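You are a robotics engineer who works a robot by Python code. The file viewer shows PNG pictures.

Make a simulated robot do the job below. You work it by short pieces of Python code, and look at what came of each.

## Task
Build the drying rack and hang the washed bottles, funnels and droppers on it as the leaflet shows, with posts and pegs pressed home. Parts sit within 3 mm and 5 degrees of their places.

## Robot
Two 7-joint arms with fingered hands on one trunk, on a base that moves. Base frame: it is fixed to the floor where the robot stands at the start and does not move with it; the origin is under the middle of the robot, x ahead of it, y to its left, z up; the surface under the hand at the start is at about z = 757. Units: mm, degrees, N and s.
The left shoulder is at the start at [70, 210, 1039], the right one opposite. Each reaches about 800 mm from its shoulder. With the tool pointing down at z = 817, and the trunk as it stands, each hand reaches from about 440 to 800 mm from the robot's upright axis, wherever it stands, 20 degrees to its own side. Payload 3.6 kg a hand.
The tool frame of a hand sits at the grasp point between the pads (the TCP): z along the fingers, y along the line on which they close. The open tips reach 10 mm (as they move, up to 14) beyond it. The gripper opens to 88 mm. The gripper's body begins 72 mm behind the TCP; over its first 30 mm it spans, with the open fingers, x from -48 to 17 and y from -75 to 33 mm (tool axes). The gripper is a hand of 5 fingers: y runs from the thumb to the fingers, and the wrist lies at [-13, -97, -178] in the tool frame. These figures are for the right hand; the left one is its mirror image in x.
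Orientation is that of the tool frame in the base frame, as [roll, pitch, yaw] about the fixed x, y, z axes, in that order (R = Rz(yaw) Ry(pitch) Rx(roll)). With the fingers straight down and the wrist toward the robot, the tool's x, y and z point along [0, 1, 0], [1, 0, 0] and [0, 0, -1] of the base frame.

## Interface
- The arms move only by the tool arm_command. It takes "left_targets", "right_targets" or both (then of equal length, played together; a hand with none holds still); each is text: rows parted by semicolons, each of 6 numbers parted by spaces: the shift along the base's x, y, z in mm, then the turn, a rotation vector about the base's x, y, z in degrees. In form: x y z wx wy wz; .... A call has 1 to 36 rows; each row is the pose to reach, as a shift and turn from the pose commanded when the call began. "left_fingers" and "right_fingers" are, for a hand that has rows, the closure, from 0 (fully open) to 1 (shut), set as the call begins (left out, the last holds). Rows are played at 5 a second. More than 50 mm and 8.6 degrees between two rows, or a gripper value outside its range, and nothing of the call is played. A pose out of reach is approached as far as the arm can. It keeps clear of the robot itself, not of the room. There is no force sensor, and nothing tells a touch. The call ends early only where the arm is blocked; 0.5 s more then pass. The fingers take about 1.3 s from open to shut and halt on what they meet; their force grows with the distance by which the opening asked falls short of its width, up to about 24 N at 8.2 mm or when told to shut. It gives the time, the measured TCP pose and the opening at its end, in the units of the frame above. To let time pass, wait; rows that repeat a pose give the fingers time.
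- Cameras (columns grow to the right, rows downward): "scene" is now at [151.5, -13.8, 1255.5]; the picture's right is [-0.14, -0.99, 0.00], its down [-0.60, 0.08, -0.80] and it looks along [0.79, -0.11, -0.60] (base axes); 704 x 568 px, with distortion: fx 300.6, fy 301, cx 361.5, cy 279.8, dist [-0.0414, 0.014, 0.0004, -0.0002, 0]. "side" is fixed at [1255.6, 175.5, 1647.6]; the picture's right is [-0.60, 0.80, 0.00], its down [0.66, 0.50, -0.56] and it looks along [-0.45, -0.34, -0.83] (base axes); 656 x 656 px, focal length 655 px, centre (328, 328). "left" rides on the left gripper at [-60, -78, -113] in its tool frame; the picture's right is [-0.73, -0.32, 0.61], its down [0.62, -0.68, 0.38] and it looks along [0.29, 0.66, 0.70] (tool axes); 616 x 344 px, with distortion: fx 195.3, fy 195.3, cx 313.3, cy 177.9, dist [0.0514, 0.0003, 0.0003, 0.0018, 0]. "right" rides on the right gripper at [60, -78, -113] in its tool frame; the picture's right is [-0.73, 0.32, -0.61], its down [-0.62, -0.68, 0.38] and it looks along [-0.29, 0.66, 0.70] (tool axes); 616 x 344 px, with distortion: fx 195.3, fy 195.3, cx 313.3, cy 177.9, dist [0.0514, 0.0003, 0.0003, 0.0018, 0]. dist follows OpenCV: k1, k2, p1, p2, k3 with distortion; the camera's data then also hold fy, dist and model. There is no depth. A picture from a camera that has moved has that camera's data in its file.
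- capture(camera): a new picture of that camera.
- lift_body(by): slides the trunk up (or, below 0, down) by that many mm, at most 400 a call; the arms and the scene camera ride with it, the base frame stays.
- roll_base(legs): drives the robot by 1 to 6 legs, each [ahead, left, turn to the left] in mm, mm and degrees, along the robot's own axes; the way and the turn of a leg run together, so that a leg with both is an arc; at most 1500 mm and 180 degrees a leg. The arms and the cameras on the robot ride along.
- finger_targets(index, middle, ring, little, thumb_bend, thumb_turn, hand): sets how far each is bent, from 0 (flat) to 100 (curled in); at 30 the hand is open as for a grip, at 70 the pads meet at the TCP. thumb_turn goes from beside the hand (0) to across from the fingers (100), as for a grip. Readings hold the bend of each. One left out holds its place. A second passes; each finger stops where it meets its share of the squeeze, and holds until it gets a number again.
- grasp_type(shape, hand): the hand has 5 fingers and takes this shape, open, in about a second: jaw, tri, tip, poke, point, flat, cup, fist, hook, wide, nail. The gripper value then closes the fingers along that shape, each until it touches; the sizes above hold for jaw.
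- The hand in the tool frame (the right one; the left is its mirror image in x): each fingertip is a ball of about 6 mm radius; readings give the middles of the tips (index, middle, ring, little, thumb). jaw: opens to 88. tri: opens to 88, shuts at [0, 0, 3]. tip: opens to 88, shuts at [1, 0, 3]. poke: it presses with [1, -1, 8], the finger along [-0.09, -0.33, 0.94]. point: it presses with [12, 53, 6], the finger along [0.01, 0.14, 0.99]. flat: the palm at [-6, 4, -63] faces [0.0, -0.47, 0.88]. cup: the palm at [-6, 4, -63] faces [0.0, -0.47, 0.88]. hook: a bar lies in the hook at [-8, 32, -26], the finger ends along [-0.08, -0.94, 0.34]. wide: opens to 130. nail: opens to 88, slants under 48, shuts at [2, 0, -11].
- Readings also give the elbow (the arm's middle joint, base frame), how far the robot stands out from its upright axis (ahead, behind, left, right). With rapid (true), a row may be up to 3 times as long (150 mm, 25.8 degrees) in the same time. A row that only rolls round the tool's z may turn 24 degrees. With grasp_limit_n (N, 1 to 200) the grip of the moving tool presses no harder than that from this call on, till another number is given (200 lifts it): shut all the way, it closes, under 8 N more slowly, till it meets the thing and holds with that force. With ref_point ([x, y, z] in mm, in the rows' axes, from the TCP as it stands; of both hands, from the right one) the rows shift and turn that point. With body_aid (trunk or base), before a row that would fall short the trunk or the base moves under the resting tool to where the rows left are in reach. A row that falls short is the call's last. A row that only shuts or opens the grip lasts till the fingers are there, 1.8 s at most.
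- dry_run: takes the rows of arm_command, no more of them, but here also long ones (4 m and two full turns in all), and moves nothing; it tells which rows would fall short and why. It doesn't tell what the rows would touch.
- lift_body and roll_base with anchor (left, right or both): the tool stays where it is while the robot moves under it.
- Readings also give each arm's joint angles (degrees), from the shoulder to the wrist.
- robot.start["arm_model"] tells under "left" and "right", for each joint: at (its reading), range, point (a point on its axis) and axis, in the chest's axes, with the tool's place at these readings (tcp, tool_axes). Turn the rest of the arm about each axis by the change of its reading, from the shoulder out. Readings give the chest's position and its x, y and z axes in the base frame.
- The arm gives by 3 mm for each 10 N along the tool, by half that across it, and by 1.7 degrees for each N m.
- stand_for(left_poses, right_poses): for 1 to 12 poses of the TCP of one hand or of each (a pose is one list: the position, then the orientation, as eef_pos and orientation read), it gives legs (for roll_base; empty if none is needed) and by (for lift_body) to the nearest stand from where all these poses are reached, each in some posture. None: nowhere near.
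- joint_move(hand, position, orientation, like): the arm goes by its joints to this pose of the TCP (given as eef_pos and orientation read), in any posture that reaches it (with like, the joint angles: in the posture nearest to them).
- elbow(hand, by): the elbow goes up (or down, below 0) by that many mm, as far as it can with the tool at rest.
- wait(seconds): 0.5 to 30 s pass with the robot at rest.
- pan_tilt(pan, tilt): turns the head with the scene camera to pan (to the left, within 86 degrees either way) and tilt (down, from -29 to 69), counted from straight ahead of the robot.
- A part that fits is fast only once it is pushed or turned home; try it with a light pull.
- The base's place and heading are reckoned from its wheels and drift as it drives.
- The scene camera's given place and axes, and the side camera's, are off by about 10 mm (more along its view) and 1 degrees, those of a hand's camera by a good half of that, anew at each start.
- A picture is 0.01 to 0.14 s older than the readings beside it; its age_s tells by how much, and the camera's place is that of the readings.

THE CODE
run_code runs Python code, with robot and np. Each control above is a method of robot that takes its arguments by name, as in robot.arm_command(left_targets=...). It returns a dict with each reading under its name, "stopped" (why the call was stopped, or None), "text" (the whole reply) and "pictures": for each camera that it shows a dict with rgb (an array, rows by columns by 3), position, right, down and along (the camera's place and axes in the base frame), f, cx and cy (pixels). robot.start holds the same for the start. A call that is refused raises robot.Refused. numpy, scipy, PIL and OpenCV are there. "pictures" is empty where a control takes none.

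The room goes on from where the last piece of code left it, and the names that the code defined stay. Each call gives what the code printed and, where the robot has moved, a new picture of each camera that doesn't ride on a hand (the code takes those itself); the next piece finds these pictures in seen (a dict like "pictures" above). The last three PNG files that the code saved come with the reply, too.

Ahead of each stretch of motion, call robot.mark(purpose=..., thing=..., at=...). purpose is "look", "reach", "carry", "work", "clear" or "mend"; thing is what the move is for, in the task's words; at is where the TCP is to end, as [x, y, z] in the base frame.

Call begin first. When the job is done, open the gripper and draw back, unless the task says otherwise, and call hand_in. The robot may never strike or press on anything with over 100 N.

Request:
begin()

```text
The code runs in /workdir/runs/start0.
time: 0.0
left_eef_pos: [536.1, 242.5, 989.9]
left_orientation: [-179.9, 0.0, 90.0]
left_opening: 87.8
left_shape: jaw
left_bend: [30.0, 30.0, 30.0, 30.0, 30.0, 97.0]
left_fingertips: [[-5.1, 48.7, 1.9], [8.9, 50.5, 2.5], [22.5, 49.9, 0.1], [36.8, 48.1, -16.5], [-0.1, -50.5, 1.7]]
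left_joint angles: [105.5, 59.5, -85.0, 109.8, 75.0, -80.9, 51.0]
left_elbow: [240.9, 458.9, 1088.6]
right_eef_pos: [528.0, -207.6, 1016.2]
right_orientation: [-179.8, 0.1, 90.0]
right_opening: 87.5
right_shape: jaw
right_bend: [30.0, 30.0, 30.0, 30.0, 30.0, 97.0]
right_fingertips: [[4.9, 49.5, 1.5], [-8.7, 50.2, 2.8], [-22.6, 50.4, -0.1], [-37.1, 47.5, -16.3], [0.5, -49.3, -0.1]]
right_joint angles: [115.8, 54.5, -92.9, 109.8, 79.7, -80.9, 56.3]
right_elbow: [251.9, -443.6, 1123.8]
trunk travel left (down, up): [-575.0, 365.0]
robot x, y, heading: [0.6, -0.5, -0.1]
stands out: [601.0, 267.0, 528.0, 509.0]
chest position: [2.6, -0.4, 1039.1]
chest axes: [[1.0, 0.0, -0.0027], [0.0, 1.0, -0.0001], [0.0027, 0.0001, 1.0]]
head pan, tilt: [-8.1, 36.8]
at 0 s; pictures: scene, side
```

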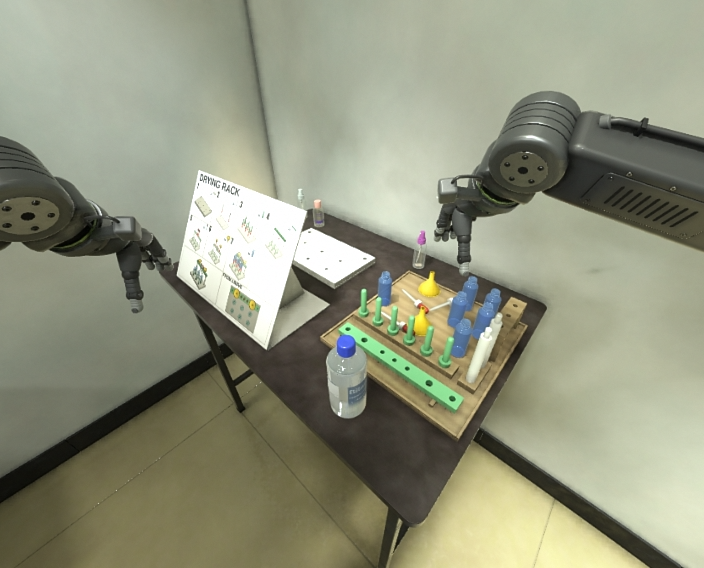

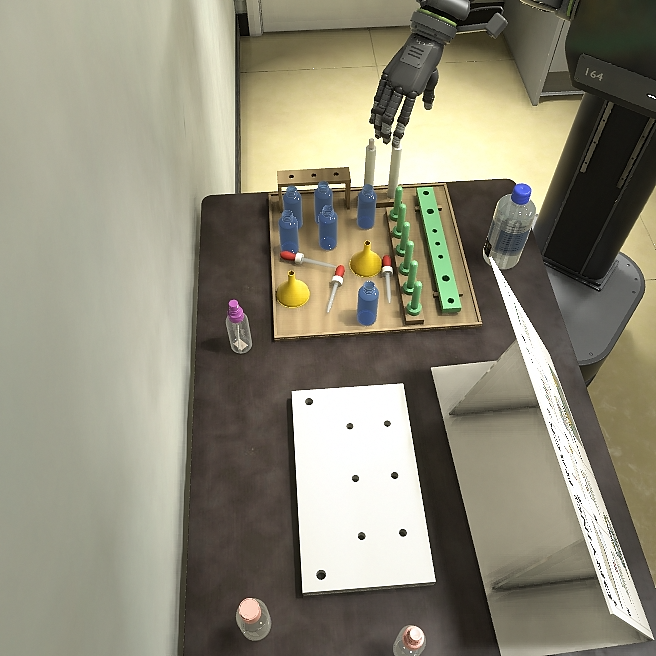

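```python
from PIL import Image
import cv2, json
print(robot.start.keys())
print({k:v for k,v in robot.start['pictures']['scene'].items() if k!='rgb'})
print({k:v for k,v in robot.start['pictures']['side'].items() if k!='rgb'})
def crop(p,box,s,name):
    im=Image.fromarray(p['rgb'] if isinstance(p,dict) else p).crop(box); im=im.resize((int(im.width*s),int(im.height*s)),Image.LANCZOS); im.save(name)
P0=robot.start['pictures']
crop(P0['scene'],(165,160,325,360),6,'a.png')
r=robot.capture(camera='left'); print(r.keys())
L=r['pictures']['left']; R=robot.capture(camera='right')['pictures']['right']
crop(L,(0,0,616,344),2,'b.png');crop(R,(0,0,616,344),2,'c.png')
print(robot.start['arm_model'])
```

```text
dict_keys(['stopped', 'text', 'time', 'left_eef_pos', 'left_orientation', 'left_opening', 'left_shape', 'left_bend', 'left_fingertips', 'left_joint angles', 'left_elbow', 'right_eef_pos', 'right_orientation', 'right_opening', 'right_shape', 'right_bend', 'right_fingertips', 'right_joint angles', 'right_elbow', 'trunk travel left (down, up)', 'robot x, y, heading', 'stands out', 'chest position', 'chest axes', 'head pan, tilt', 'pictures', 'arm_model'])
{'position': array([ 151.5,  -13.8, 1255.5]), 'right': array([-1.403e-01, -9.901e-01,  5.000e-04]), 'down': array([-0.5955,  0.084 , -0.799 ]), 'along': array([ 0.791 , -0.1124, -0.6014]), 'f': 300.6, 'cx': 361.5, 'cy': 279.8, 'fy': 301.0, 'dist': array([-0.0414,  0.014 ,  0.0004, -0.0002,  0.    ]), 'model': 'radial', 'age_s': 0.053}
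{'position': array([1255.6,  175.5, 1647.6]), 'right': array([-0.6026,  0.7981,  0.    ]), 'down': array([ 0.6591,  0.4977, -0.5638]), 'along': array([-0.45  , -0.3397, -0.8259]), 'f': 654.9, 'cx': 328.0, 'cy': 328.0, 'age_s': 0.092}
dict_keys(['stopped', 'text', 'taken', 'pictures'])
{'left': {'at': [105.53, 59.54, -85.03, 109.82, 75.04, -80.92, 51.01], 'range': [[-66.0, 170.0], [-23.0, 147.0], [-147.0, 147.0], [2.0, 144.0], [-164.0, 164.0], [-81.0, 81.0], [-172.0, 172.0]], 'point': [[67.2, 142.2, 0.3], [67.2, 210.2, 0.4], [112.1, 289.5, 13.0], [240.3, 459.9, 51.6], [316.6, 407.0, 81.8], [433.5, 255.0, 131.4], [466.8, 255.1, 87.6]], 'axis': [[0.0, -1.0, -0.0001], [-0.2703, -0.0001, 0.9628], [-0.4881, -0.862, -0.1371], [0.3411, -0.0438, -0.939], [-0.5903, 0.7674, -0.2503], [-0.6186, -0.6293, -0.4704], [-0.6051, -0.0002, 0.7961]], 'slides': [False, False, False, False, False, False, False], 'tcp': [531.1, 242.5, -46.1], 'tool_axes': [[-0.0003, 1.0, 0.0001], [1.0, 0.0003, 0.0041], [0.0041, 0.0001, -1.0]]}, 'right': {'at': [115.82, 54.52, -92.89, 109.81, 79.65, -80.93, 56.28], 'range': [[-66.0, 170.0], [-23.0, 147.0], [-147.0, 147.0], [2.0, 144.0], [-164.0, 164.0], [-81.0, 81.0], [-172.0, 172.0]], 'point': [[67.2, -142.5, 0.3], [67.2, -210.4, 0.3], [115.2, -285.4, 23.7], [249.1, -443.4, 87.3], [320.4, -383.4, 116.6], [425.7, -220.8, 157.5], [459.0, -220.8, 113.7]], 'axis': [[0.0, -1.0, -0.0001], [0.438, 0.0001, -0.899], [0.5217, -0.8144, 0.2541], [-0.4006, 0.0291, 0.9158], [0.5318, 0.8213, 0.2065], [0.662, -0.5552, 0.5034], [0.6053, 0.0001, -0.796]], 'slides': [False, False, False, False, False, False, False], 'tcp': [523.4, -208.1, -19.9], 'tool_axes': [[0.0, 1.0, 0.0001], [1.0, 0.0, 0.0044], [0.0044, 0.0001, -1.0]]}}
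at 0 s; pictures: a.png, b.png, c.png
```

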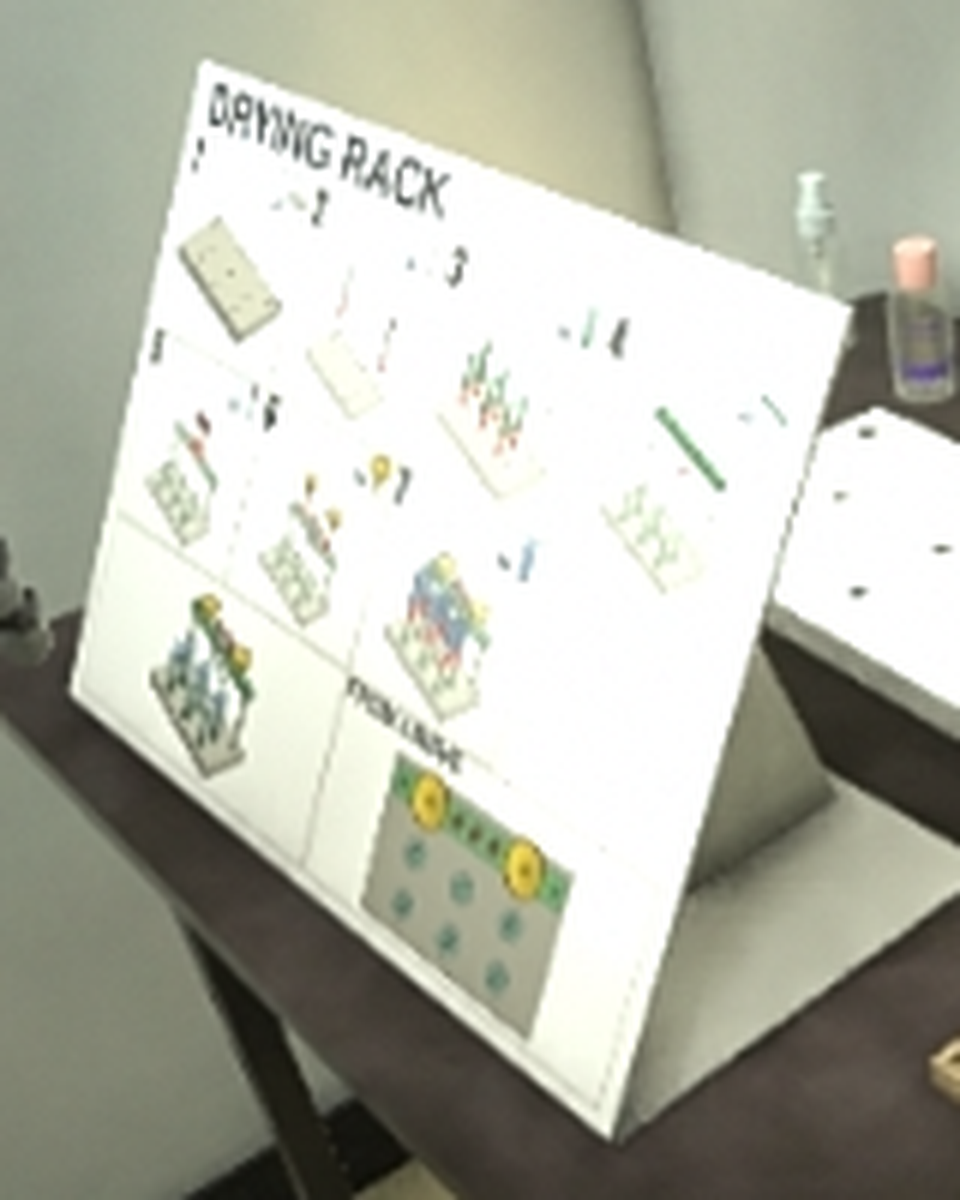

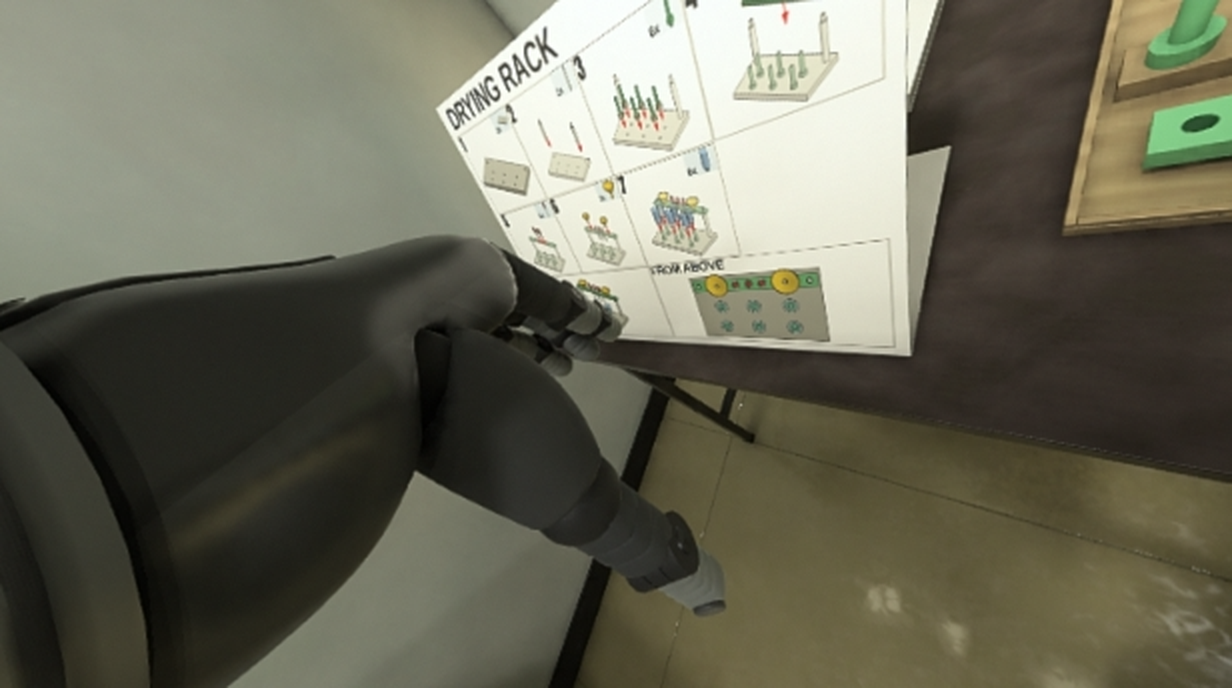

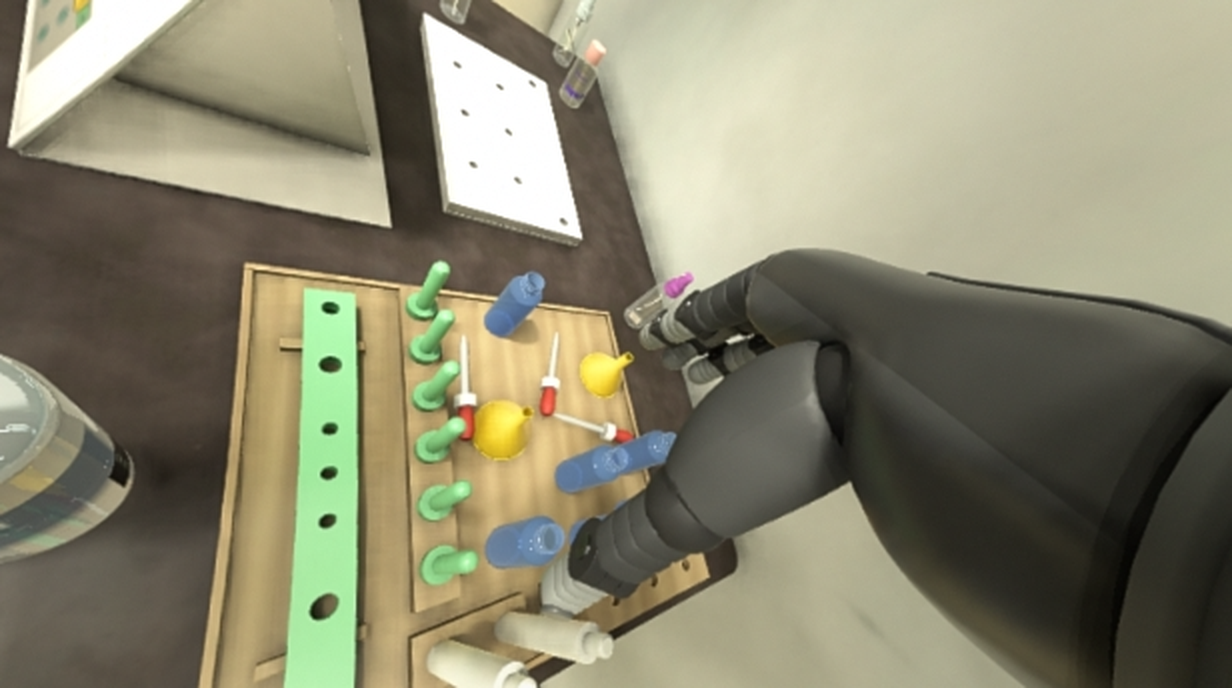

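```python
def K_of(p): return np.array([[p['f'],0,p['cx']],[0,p.get('fy',p['f']),p['cy']],[0,0,1.]])
def dist_of(p): return np.array(p.get('dist',np.zeros(5)),float)
def Rcam(p):
    M=np.array([p['right'],p['down'],p['along']],float)
    u,s,vt=np.linalg.svd(M); return u@vt
def ray(p,uv):
    uv=np.array(uv,float).reshape(-1,1,2)
    n=cv2.undistortPointsIter(uv,K_of(p),dist_of(p),None,None,(3,50,1e-9)).reshape(-1,2)
    d=np.c_[n,np.ones(len(n))]@Rcam(p)
    return d/np.linalg.norm(d,axis=1,keepdims=True)
def onz(p,uv,z):
    d=ray(p,uv); o=np.array(p['position'],float)
    return o+d*((z-o[2])/d[:,2])[:,None]
def proj(p,X):
    X=np.array(X,float).reshape(-1,3)
    c=(X-np.array(p['position']))@Rcam(p).T
    uv,_=cv2.projectPoints(c,np.zeros(3),np.zeros(3),K_of(p),dist_of(p))
    return uv.reshape(-1,2)
def tri(obs):
    A=np.zeros((3,3));b=np.zeros(3);ds=[]
    for p,uv in obs:
        d=ray(p,uv)[0];o=np.array(p['position'],float);M=np.eye(3)-np.outer(d,d);A+=M;b+=M@o;ds.append((o,M))
    X=np.linalg.solve(A,b)
    return X,[float(np.linalg.norm(M@(X-o))) for o,M in ds]
np.set_printoptions(precision=1,suppress=True,linewidth=150)
crop(L,(210,0,470,185),6,'a.png')
crop(P0['side'],(255,125,495,350),6,'b.png')
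crop(P0['scene'],(310,250,540,450),6,'c.png')
```

```text
at 0 s; pictures: a.png, b.png, c.png
```

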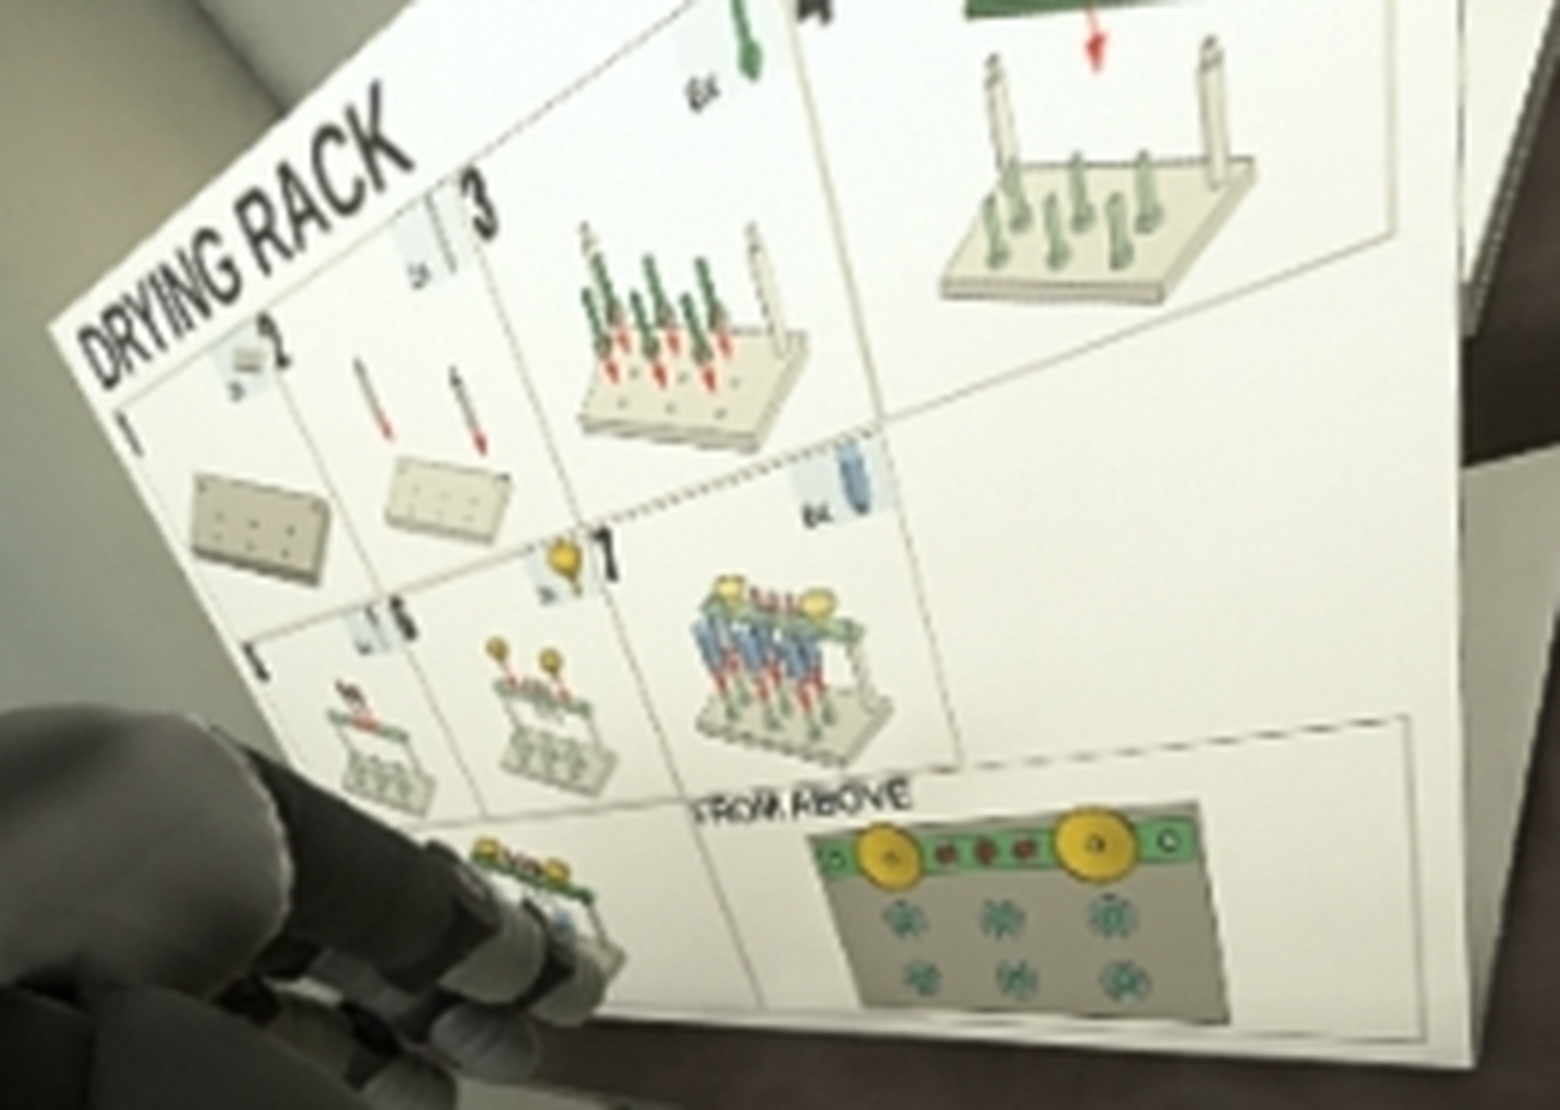

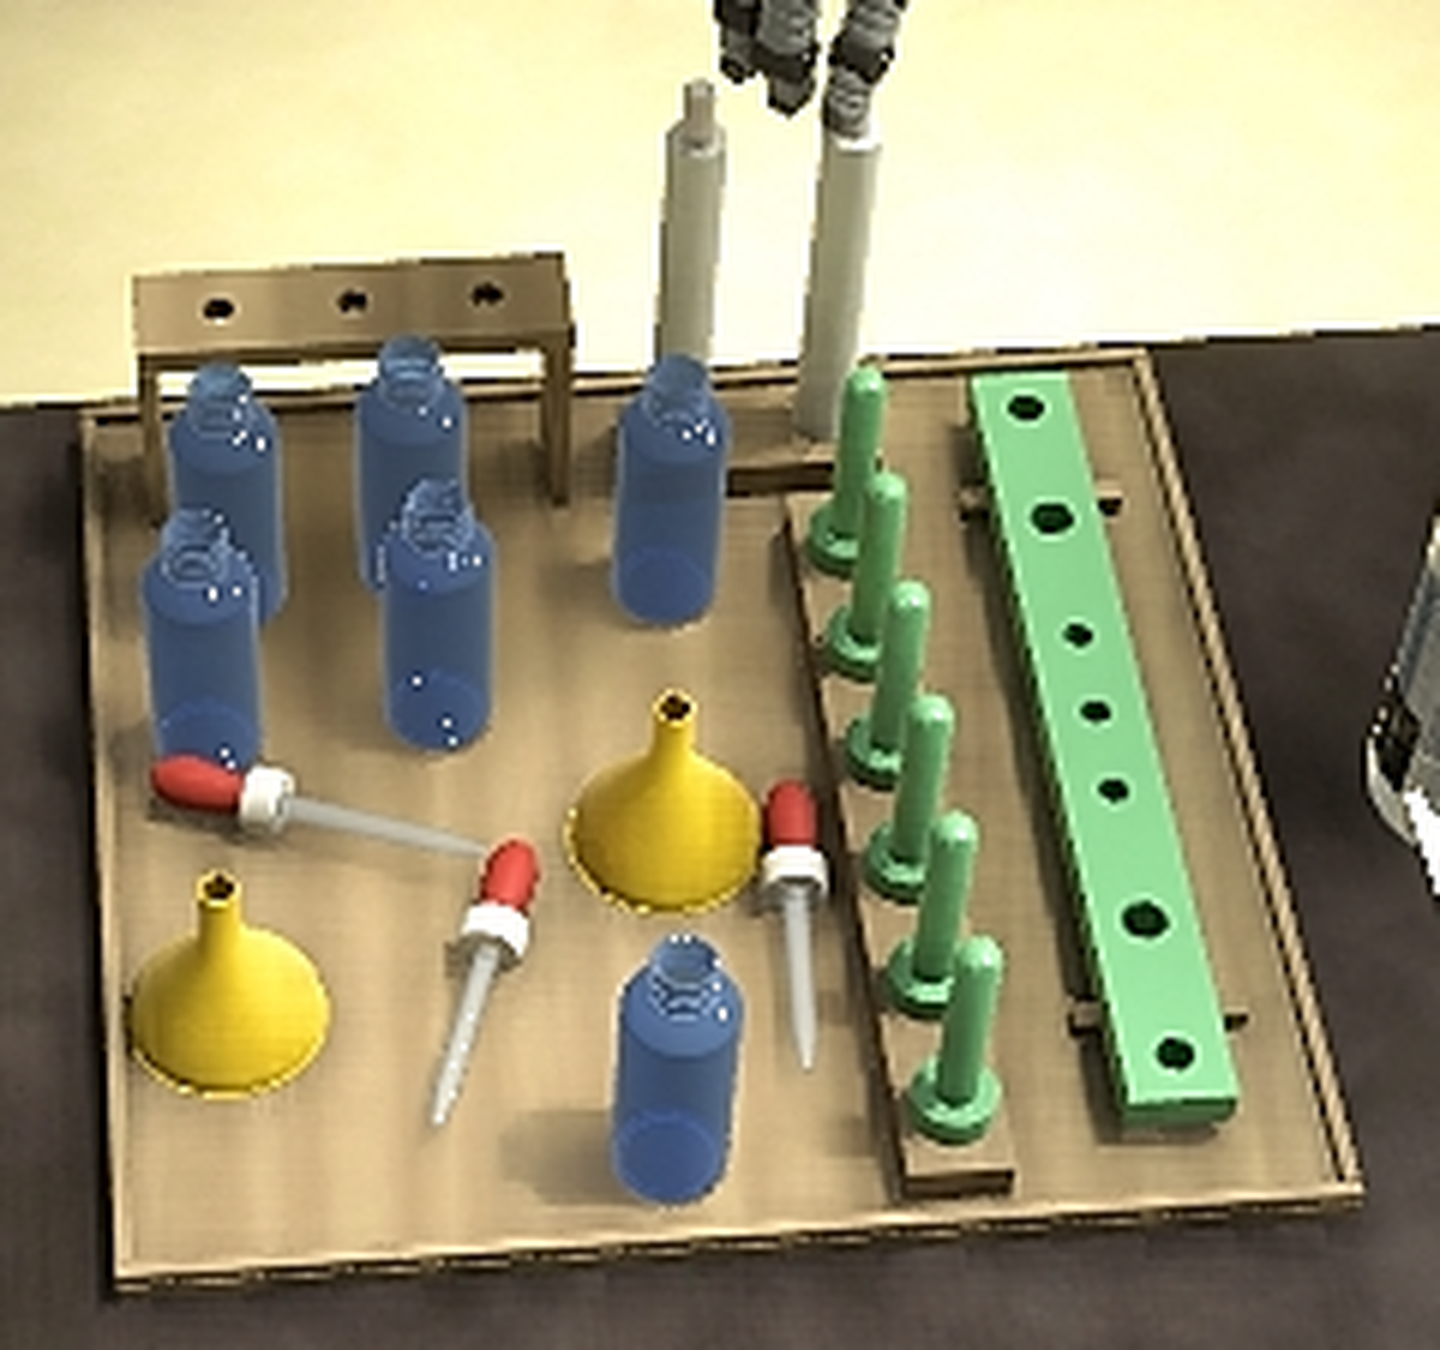

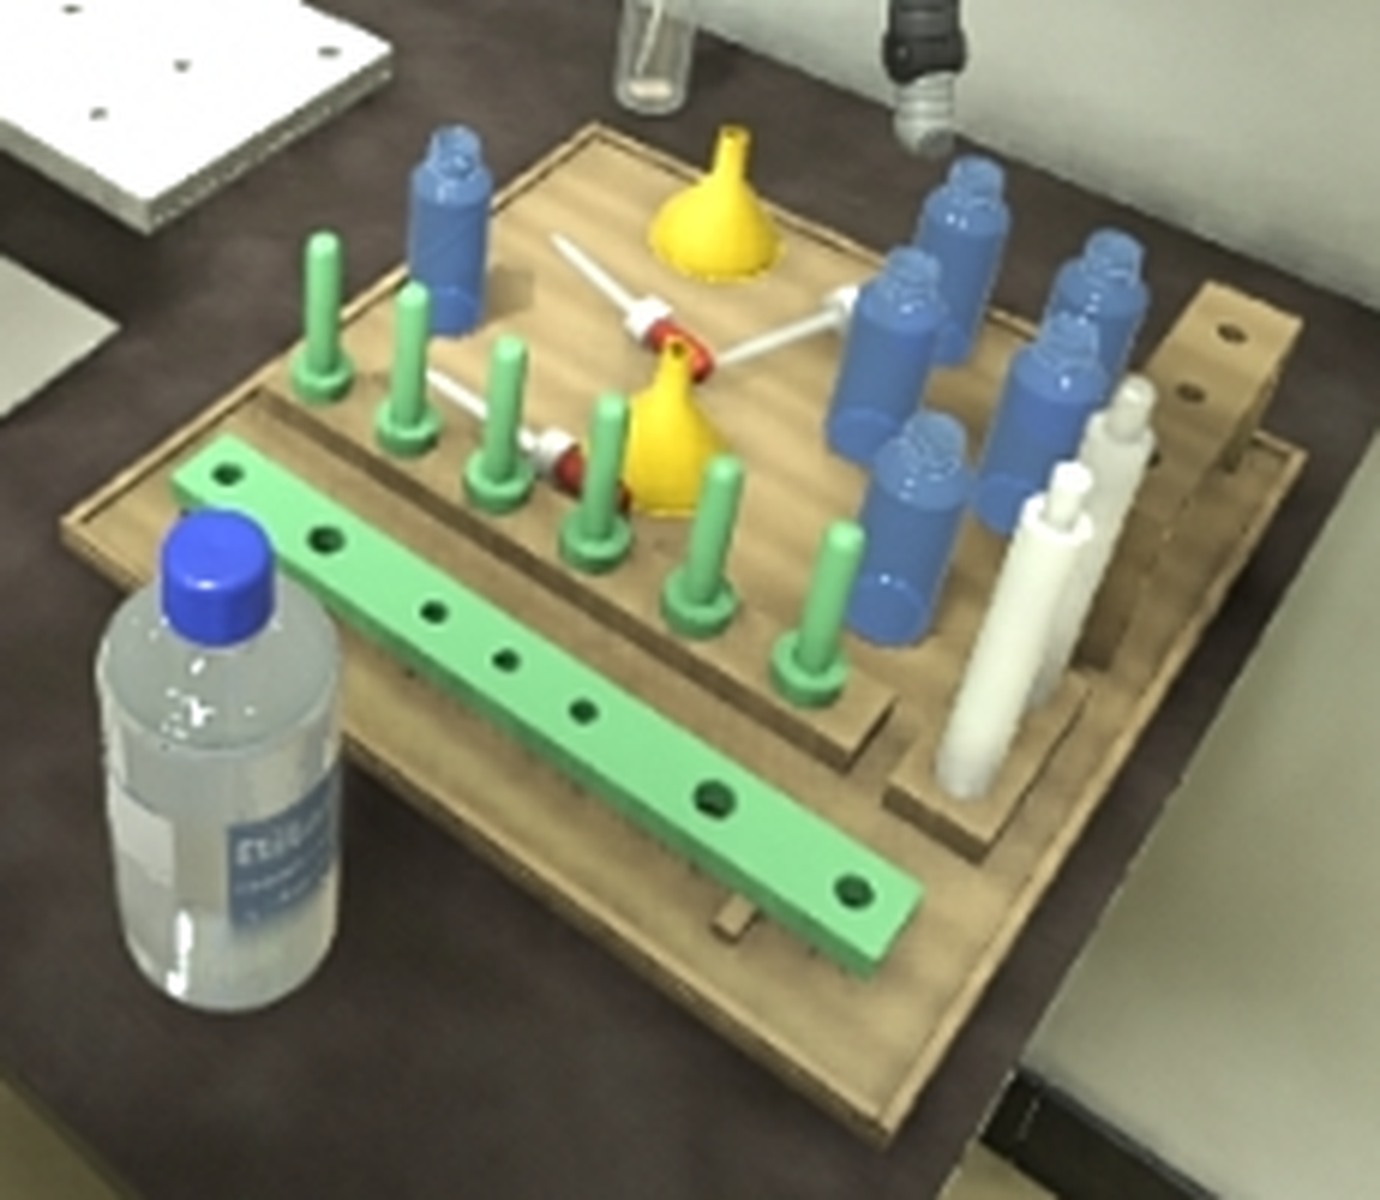

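```python
S0=P0['scene'];D0=P0['side'];R0=R;L0=L
def blob(p,uv,r=6,dark=True):
    g=p['rgb'].astype(float).mean(2); u,v=int(round(uv[0])),int(round(uv[1]))
    for it in range(2):
        w=g[v-r:v+r+1,u-r:u+r+1]
        border=np.r_[w[0],w[-1],w[:,0],w[:,-1]]; bg=np.median(border)
        d=np.clip((bg-w) if dark else (w-bg),0,None); d=np.clip(d-0.25*d.max(),0,None)
        yy,xx=np.mgrid[v-r:v+r+1,u-r:u+r+1]
        c=np.array([(d*xx).sum(),(d*yy).sum()])/d.sum(); u,v=int(round(c[0])),int(round(c[1]))
    return c
crop(R0,(200,0,310,130),9,'a.png')
crop(S0,(285,220,385,295),12,'b.png')
crop(R0,(100,120,380,344),5,'c.png')
hs=[(309,401),(321,575),(350,426),(355,478),(361,536),(387,423),(394,475),(403,533)]
hD=np.array([blob(D0,h,7) for h in hs]); print(hD); print(onz(D0,hD,777))
print(onz(D0,[(292,390),(403,383),(436,582),(303,593)],777))
print('table',onz(D0,[(202,196),(515,179),(185,650),(655,590)],757))
print('leaflet',onz(D0,[(431,367),(497,655)],757))
```

```text
[[308.8 401.2]
 [320.8 574.5]
 [349.5 425.8]
 [355.  478.2]
 [361.2 535.9]
 [386.8 423.3]
 [394.1 475.1]
 [402.4 532.4]]
[[ 904.4 -125.6  777. ]
 [1091.9   40.4  777. ]
 [ 900.4  -53.3  777. ]
 [ 960.6   -0.1  777. ]
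 [1020.6   53.   777. ]
 [ 864.2  -12.1  777. ]
 [ 924.1   40.9  777. ]
 [ 983.8   94.1  777. ]]
[[ 904.6 -157.6  777. ]
 [ 793.4  -30.4  777. ]
 [1010.8  162.9  777. ]
 [1123.2   36.1  777. ]]
table [[ 671.8 -566.7  757. ]
 [ 270.1 -111.8  757. ]
 [1260.2  -41.9  757. ]
 [ 843.   393.9  757. ]]
leaflet [[ 731.8  -15.7  757. ]
 [1033.3  267.8  757. ]]
at 0 s; pictures: a.png, b.png, c.png
```

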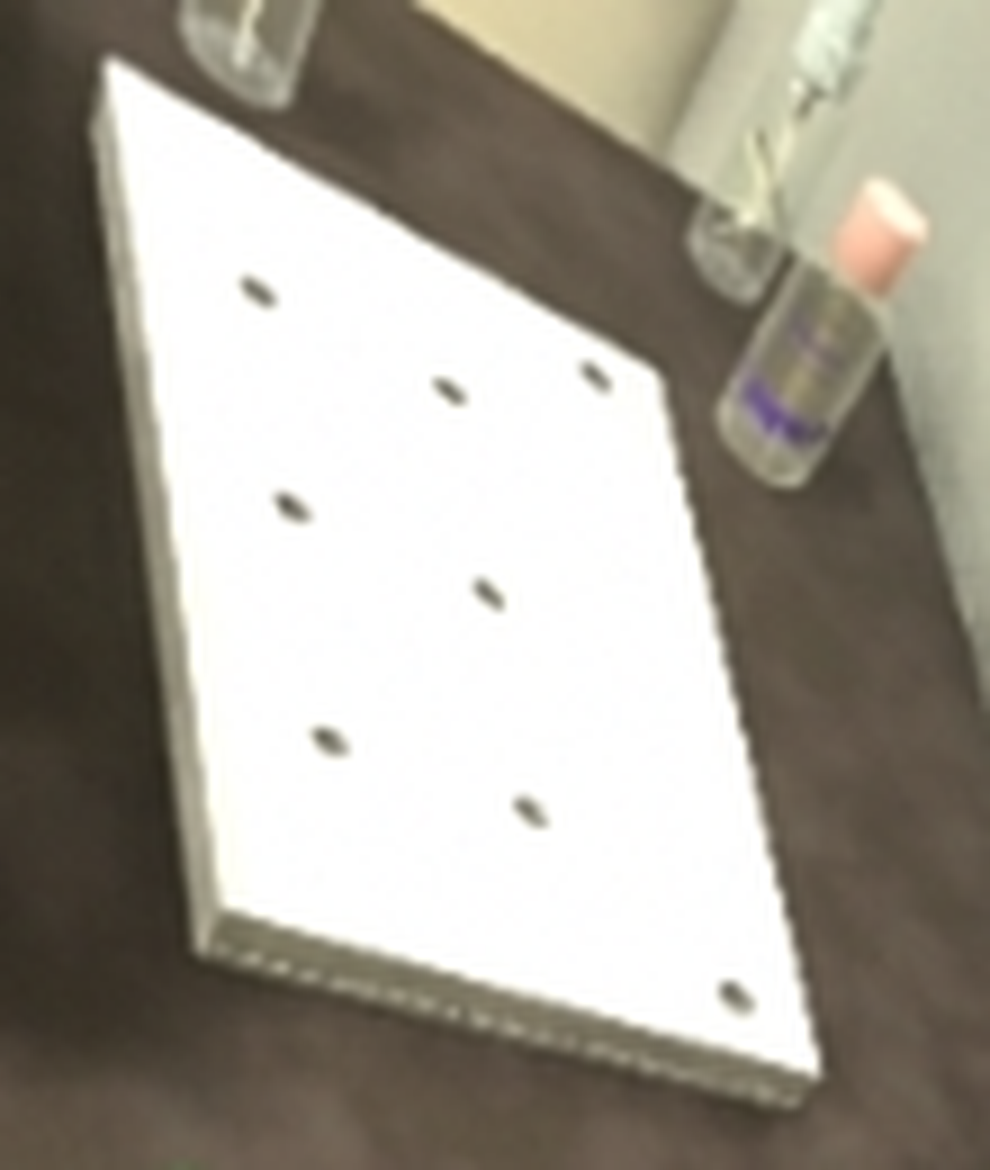

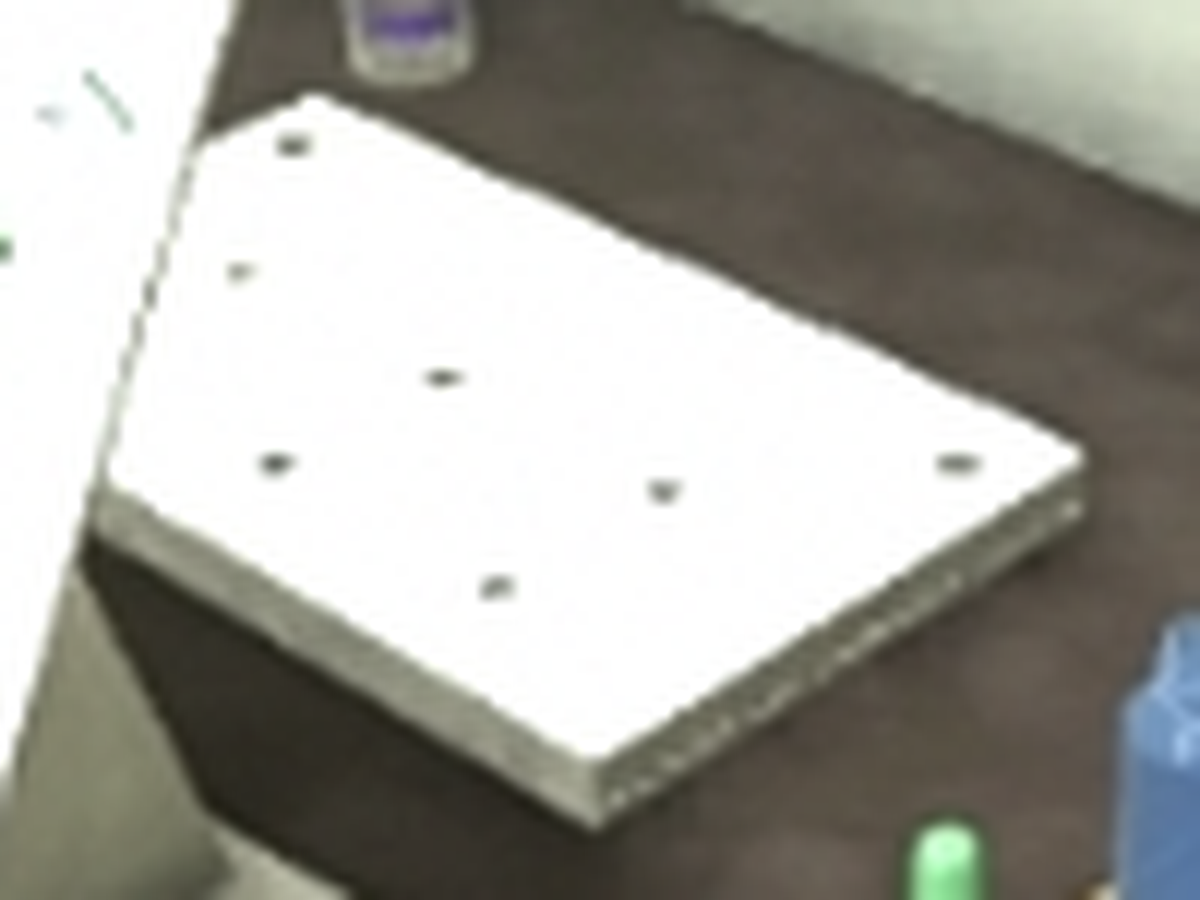

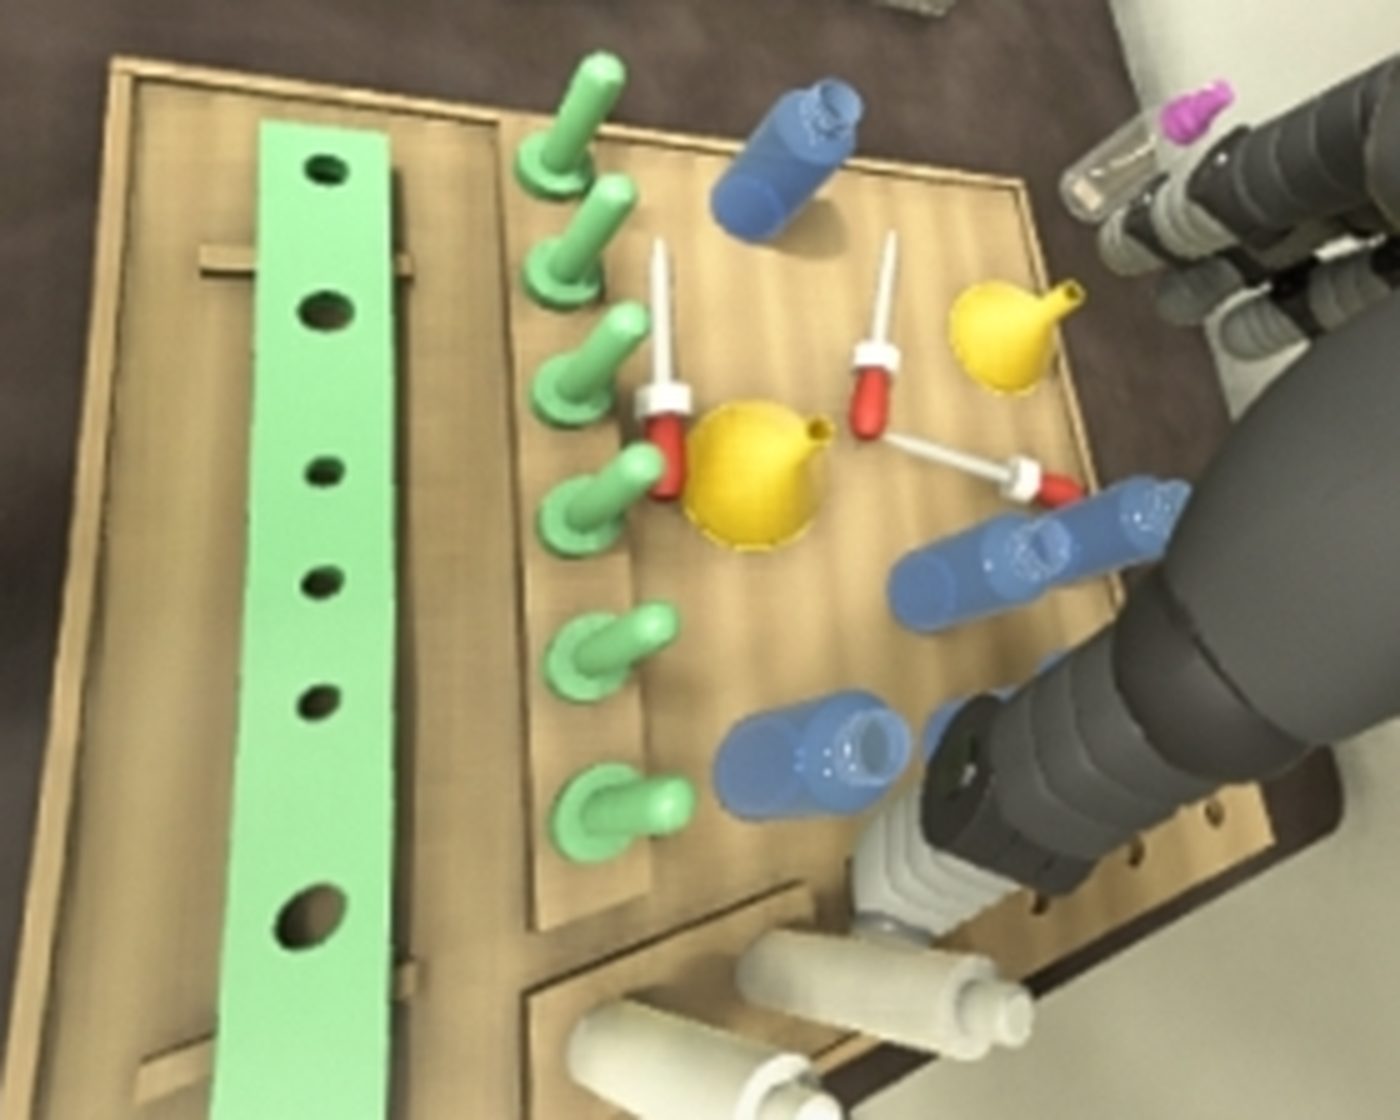

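```python
from scipy.optimize import least_squares
from scipy.spatial.transform import Rotation as Rot
def cz(box,s,X,Y): return np.array([box[0]+X/s-0.5,box[1]+Y/s-0.5])
OBS=[] # (picname, point, uv)
PICS={'D0':D0,'S0':S0,'R0':R0,'L0':L0}
names=['P1','P2','H1','H2','H3','G1','G2','G3']
for n,h in zip(names,hD): OBS.append(('D0',n,h))
for n,(X,Y) in zip(names,[(736,997),(596,377),(530,812),(489,594),(449,391),(329,741),(292,507),(258,291)]): OBS.append(('R0',n,blob(R0,cz((200,0),9,X,Y),4)))
for n,(X,Y) in zip(names,[(958,463),(293,146),(663,491),(442,377),(240,271),(497,586),(276,463)]): OBS.append(('S0',n,blob(S0,cz((285,220),12,X,Y),3)))
rn=['r1','r2','r3','r4','r5','r6','r7']
for n,(X,Y) in zip(rn,[(1026,408),(1052,518),(1077,634),(1095,711),(1113,790),(1145,919),(1176,1053)]): OBS.append(('D0',n,cz((255,125),6,X,Y)))
for n,(X,Y) in zip(rn,[(854,891),(715,799),(583,711),(507,660),(433,611),(325,540),(228,474)]): OBS.append(('S0',n,cz((310,250),6,X,Y)))
for n,(X,Y) in zip(rn[1:],[(311,917),(319,702),(322,582),(324,471),(326,310),(326,169)]): OBS.append(('R0',n,cz((100,120),5,X,Y)))
def add(n,d=None,s=None,r=None):
    if d: OBS.append(('D0',n,cz((255,125),6,*d)))
    if s: OBS.append(('S0',n,cz((310,250),6,*s)))
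    if r: OBS.append(('R0',n,cz((100,120),5,*r)))
# peg tops (centre of the rounded end)
add('k1',(866,385),(846,540),(667,803));add('k2',(886,492),(725,472),(654,625));add('k3',(908,601),(611,410),(641,466))
add('k4',(931,715),(511,353),(628,324));add('k5',(955,833),(414,299),(615,196));add('k6',(980,956),(324,249),(604,75))
add('f1',(676,706),(677,348),(820,430));add('f2',(218,887),(734,133),(1072,294))
add('b1',(680,375),(937,432),(877,743));add('b2',(410,355),(1073,330));add('b3',(220,383),(1114,247))
add('b4',(436,497),(912,264),(1046,546));add('b5',(195,529),(976,172));add('b6',(688,958),(457,138),(838,103))
add('p1',None,(1073,474),(820,1115));add('p2',(699,88),(1136,387),(1012,1017))
add('t1',(1362,1188),(62,520),(112,58));add('t2',(112,1280),(594,122),(1025,178));add('t3',(78,410),(1307,455));add('t4',(1145,348),(886,1128))
add('s1',(218,308),(1232,333),(1215,812));add('s2',(352,301),(1190,392),(1136,852))
add('d1tip',(808,1068),(428,372),(659,238));add('d2tip',(437,1125),(553,234),(892,230))
add('d1c',(794,872),(553,452),(664,402));add('d2c',(495,932),(648,317),(876,358));add('d3c',(266,799),(848,305),(1022,480))
add('d1b',(790,782),None,(667,498));add('d2b',(518,842),(712,374),(867,438));add('d3tip',(490,856),(716,362),(884,436))
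def corr(p,c):
    q=dict(p); M=Rcam(p); q['position']=np.array(p['position'])+c[:3]@M
    M2=Rot.from_rotvec(np.radians(c[3:6])).as_matrix()@M
    q['right'],q['down'],q['along']=M2; return q
pts=sorted(set(o[1] for o in OBS)); X0={n:tri([(PICS[a],uv) for a,b,uv in OBS if b==n]) for n in pts}
cams=['D0','S0','R0']; sig={'D0':[7,7,12,.7,.7,.7],'S0':[7,7,12,.7,.7,.7],'R0':[4,4,6,.4,.4,.4]}
def res(x):
    C={c:corr(PICS[c],x[6*i:6*i+6]) for i,c in enumerate(cams)}; X=dict(zip(pts,x[18:].reshape(-1,3)))
    r=[(proj(C[a],X[b])[0]-uv)/(0.25 if b[0] in 'PHGr' else 0.6) for a,b,uv in OBS]
    r+=[x[6*i:6*i+6]/sig[c] for i,c in enumerate(cams)]
    z=np.array([X[n][2] for n in names]); r.append((z-z.mean())/0.2)
    z=np.array([X[n][2] for n in rn]); r.append((z-z.mean())/0.2)
    z=np.array([X['k%d'%i][2] for i in range(1,7)]); r.append((z-z.mean())/0.3)
    z=np.array([X['t%d'%i][2] for i in range(1,5)]); r.append((z-z.mean())/0.5)
    r.append([(np.linalg.norm(X['P1']-X['P2'])-np.linalg.norm(X['r1']-X['r7']))/0.3])
    return np.concatenate(r)
sol=least_squares(res,np.r_[np.zeros(18),np.concatenate([X0[n][0] for n in pts])],loss='soft_l1')
print(sol.x[:18].reshape(3,6), np.sqrt(np.mean(sol.fun**2)))
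X=dict(zip(pts,sol.x[18:].reshape(-1,3)))
C={c:corr(PICS[c],sol.x[6*i:6*i+6]) for i,c in enumerate(cams)}
d=X['P2']-X['P1'];ang=np.degrees(np.arctan2(d[1],d[0]));print(ang,np.linalg.norm(d))
Rt=Rot.from_euler('z',ang,degrees=True).as_matrix()
for n in pts: print(n,X[n],X[n]@Rt)
```

```text
[[ 1.1 -2.9 -2.5 -0.1 -0.4 -0.7]
 [-2.  -4.2 -5.6 -0.   0.1  0.5]
 [-0.7  0.9  5.2 -0.1  0.2 -0. ]] 1.5763059462909197
40.67829052352245 252.2506862228802
G1 [856.   -8.9 776.2] [ 643.4 -564.7  776.2]
G2 [917.   43.5 776.2] [ 723.8 -564.7  776.2]
G3 [978.   96.1 776.2] [ 804.3 -564.6  776.2]
H1 [891.9 -50.9 776.2] [ 643.2 -619.9  776.2]
H2 [953.1   1.6 776.1] [ 723.8 -620.   776.1]
H3 [1014.4   54.3  776.1] [ 804.7 -620.   776.1]
P1 [ 894.8 -123.7  776.2] [ 598.  -677.1  776.2]
P2 [1086.1   40.7  776.4] [ 850.2 -677.1  776.4]
b1 [ 532.2 -267.7  852.8] [ 229.1 -549.9  852.8]
b2 [ 571.8 -335.6  853.3] [ 214.9 -627.2  853.3]
b3 [ 613.4 -372.8  853.1] [ 222.2 -682.6  853.1]
b4 [ 613.7 -294.5  853. ] [ 273.4 -623.4  853. ]
b5 [ 663.6 -342.2  853.2] [ 280.2 -692.1  853.2]
b6 [ 708.1 -146.2  853. ] [ 441.7 -572.4  853. ]
d1b [ 584.4 -189.1  776.9] [ 319.9 -524.3  776.9]
d1c [ 612.  -168.8  776.7] [ 354.1 -526.9  776.7]
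d1tip [ 665.9 -129.3  772.8] [ 420.7 -532.1  772.8]
d2b [ 648.3 -240.8  774.6] [ 334.7 -605.2  774.6]
d2c [ 680.8 -225.3  777.1] [ 369.4 -614.6  777.1]
d2tip [ 743.  -200.5  773.5] [ 432.8 -636.3  773.5]
d3c [ 678.4 -310.3  775.1] [ 312.3 -677.5  775.1]
d3tip [ 655.7 -246.   772.4] [ 336.9 -614.   772.4]
f1 [ 614.5 -211.6  822. ] [ 328.1 -561.   822. ]
f2 [ 741.7 -275.2  821.4] [ 383.1 -692.1  821.4]
k1 [ 497.7 -225.7  845.7] [ 230.3 -495.6  845.7]
k2 [ 530.  -198.1  845.6] [ 272.8 -495.7  845.6]
k3 [ 562.2 -170.2  845.6] [ 315.4 -495.6  845.6]
k4 [ 594.  -142.9  845.6] [ 357.4 -495.6  845.6]
k5 [ 625.7 -115.4  845.6] [ 399.3 -495.4  845.6]
k6 [657.9 -87.8 845.6] [ 441.7 -495.4  845.6]
p1 [ 458.9 -263.6  908.9] [ 176.2 -499.   908.9]
p2 [ 485.7 -296.   911.8] [ 175.4 -541.   911.8]
r1 [ 418.4 -210.8  784.2] [ 179.9 -432.6  784.2]
r2 [ 454.1 -179.9  784.2] [ 227.1 -432.4  784.2]
r3 [ 490.9 -148.3  784.2] [ 275.6 -432.4  784.2]
r4 [ 513.9 -128.4  784.2] [ 306.  -432.3  784.2]
r5 [ 537.  -108.4  784.2] [ 336.6 -432.2  784.2]
r6 [573.5 -76.8 784.2] [ 384.9 -432.   784.2]
r7 [609.3 -46.  784.2] [ 432.1 -432.   784.2]
s1 [ 577.4 -402.9  839.2] [ 175.2 -681.9  839.2]
s2 [ 551.1 -372.8  839.2] [ 174.9 -642.   839.2]
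t1 [608.1  15.1 768.6] [ 471.  -384.9  768.6]
t2 [ 833.1 -243.2  768.3] [ 473.3 -727.5  768.3]
t3 [ 580.6 -460.7  768.3] [ 140.  -727.8  768.3]
t4 [ 358.1 -200.4  768.5] [ 140.9 -385.4  768.5]
at 0 s; pictures: none, as the robot has not moved
```

```python
import time
def T(x): return np.array(x)@Rt
cD,cS,cR=C['D0'],C['S0'],C['R0']
print('leaf top near',[T(v) if i==0 else v for i,v in enumerate(tri([(cS,cz((165,160),6,852,308)),(cD,(491,258))]))])
print('leaf top far',[T(v) if i==0 else v for i,v in enumerate(tri([(cS,cz((165,160),6,202,60)),(L0,cz((210,0),6,48,325))]))])
print('leaf bottom',T(onz(cS,[cz((165,160),6,612,1138),cz((165,160),6,72,690)],760)))
print('foot',T(onz(cD,[(431,367),(497,655)],760)))
print('water cap',T(tri([(cS,cz((310,250),6,217,552)),(cD,(522,190))])[0]))
print('table',T(onz(cD,[(202,196),(515,179),(185,650),(655,590)],758)),T(onz(cS,[(411,530),(549,305),(160,272)],758)))
print('legs',T(onz(cS,[(241,411)],0)))
print('wall',T(onz(cS,[(480,440),(640,530),(0,505),(200,378)],0)))
print('spray',T(tri([(cS,(422,232)),(cD,(234,303))])[0]),'pink',T(tri([(cS,(317.5,200.5)),(cD,(249,607))])[0]), T(onz(cD,[(414,634)],860)))
r=robot.dry_run(left_targets="0 0 30 0 0 0; 100 0 30 0 0 0"); print(r)
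print(robot.stand_for(left_poses=[[1086,40,900,180,0,90],[459,-263,900,180,0,20]],right_poses=[[613,-372,850,180,0,40]]))
crop(D0,(380,0,656,400),3,'a.png')
crop(S0,(100,250,600,568),3,'b.png')
```

```text
leaf top near [array([ 543. , -439.3, 1021.5]), [1.688279580413393, 1.6882795804133721]]
leaf top far [array([ 897.8, -398.1, 1037.9]), [2.053614288189531, 2.053614288189756]]
leaf bottom [[ 534.6 -288.7  760. ]
 [ 958.4 -271.6  760. ]]
foot [[ 543.3 -480.   760. ]
 [ 958.  -467.9  760. ]]
water cap [ 323.7 -318.5  919. ]
table [[ 128.9 -854.2  758. ]
 [ 129.8 -243.9  758. ]
 [ 922.2 -850.9  758. ]
 [ 898.7 -246.   758. ]] [[ 129.6 -237.8  758. ]
 [ 121.5 -852.3  758. ]
 [1011.1 -244.6  758. ]]
legs [[ 969.2 -283.5    0. ]]
wall [[ 119.2 -872.5    0. ]
 [-418.2 -948.1    0. ]
 [1285.6  471.4    0. ]
 [1271.8 -239.     0. ]]
spray [ 474.1 -778.7  868.4] pink [ 896.4 -763.8  848. ] [[ 942.2 -579.2  860. ]]
{'stopped': None, 'text': 'every row is in reach\nleft fingertips at the last pose, as now bent (base frame): [[684.0, 238.0, 1019.0], [685.0, 252.0, 1018.0], [685.0, 266.0, 1021.0], [683.0, 279.0, 1037.0], [585.0, 243.0, 1020.0]]', 'every row is in reach': '', 'left fingertips at the last pose, as now bent (base frame)': [[684.0, 238.0, 1019.0], [685.0, 252.0, 1018.0], [685.0, 266.0, 1021.0], [683.0, 279.0, 1037.0], [585.0, 243.0, 1020.0]], 'pictures': {}}
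{'stopped': None, 'text': 'legs: [[375.0, 225.0, 0.0], [0.0, 0.0, -60.0]]\nby: 0.0', 'legs': [[375.0, 225.0, 0.0], [0.0, 0.0, -60.0]], 'by': 0.0, 'pictures': {}}
at 0 s; pictures: scene, side, a.png, b.png
```

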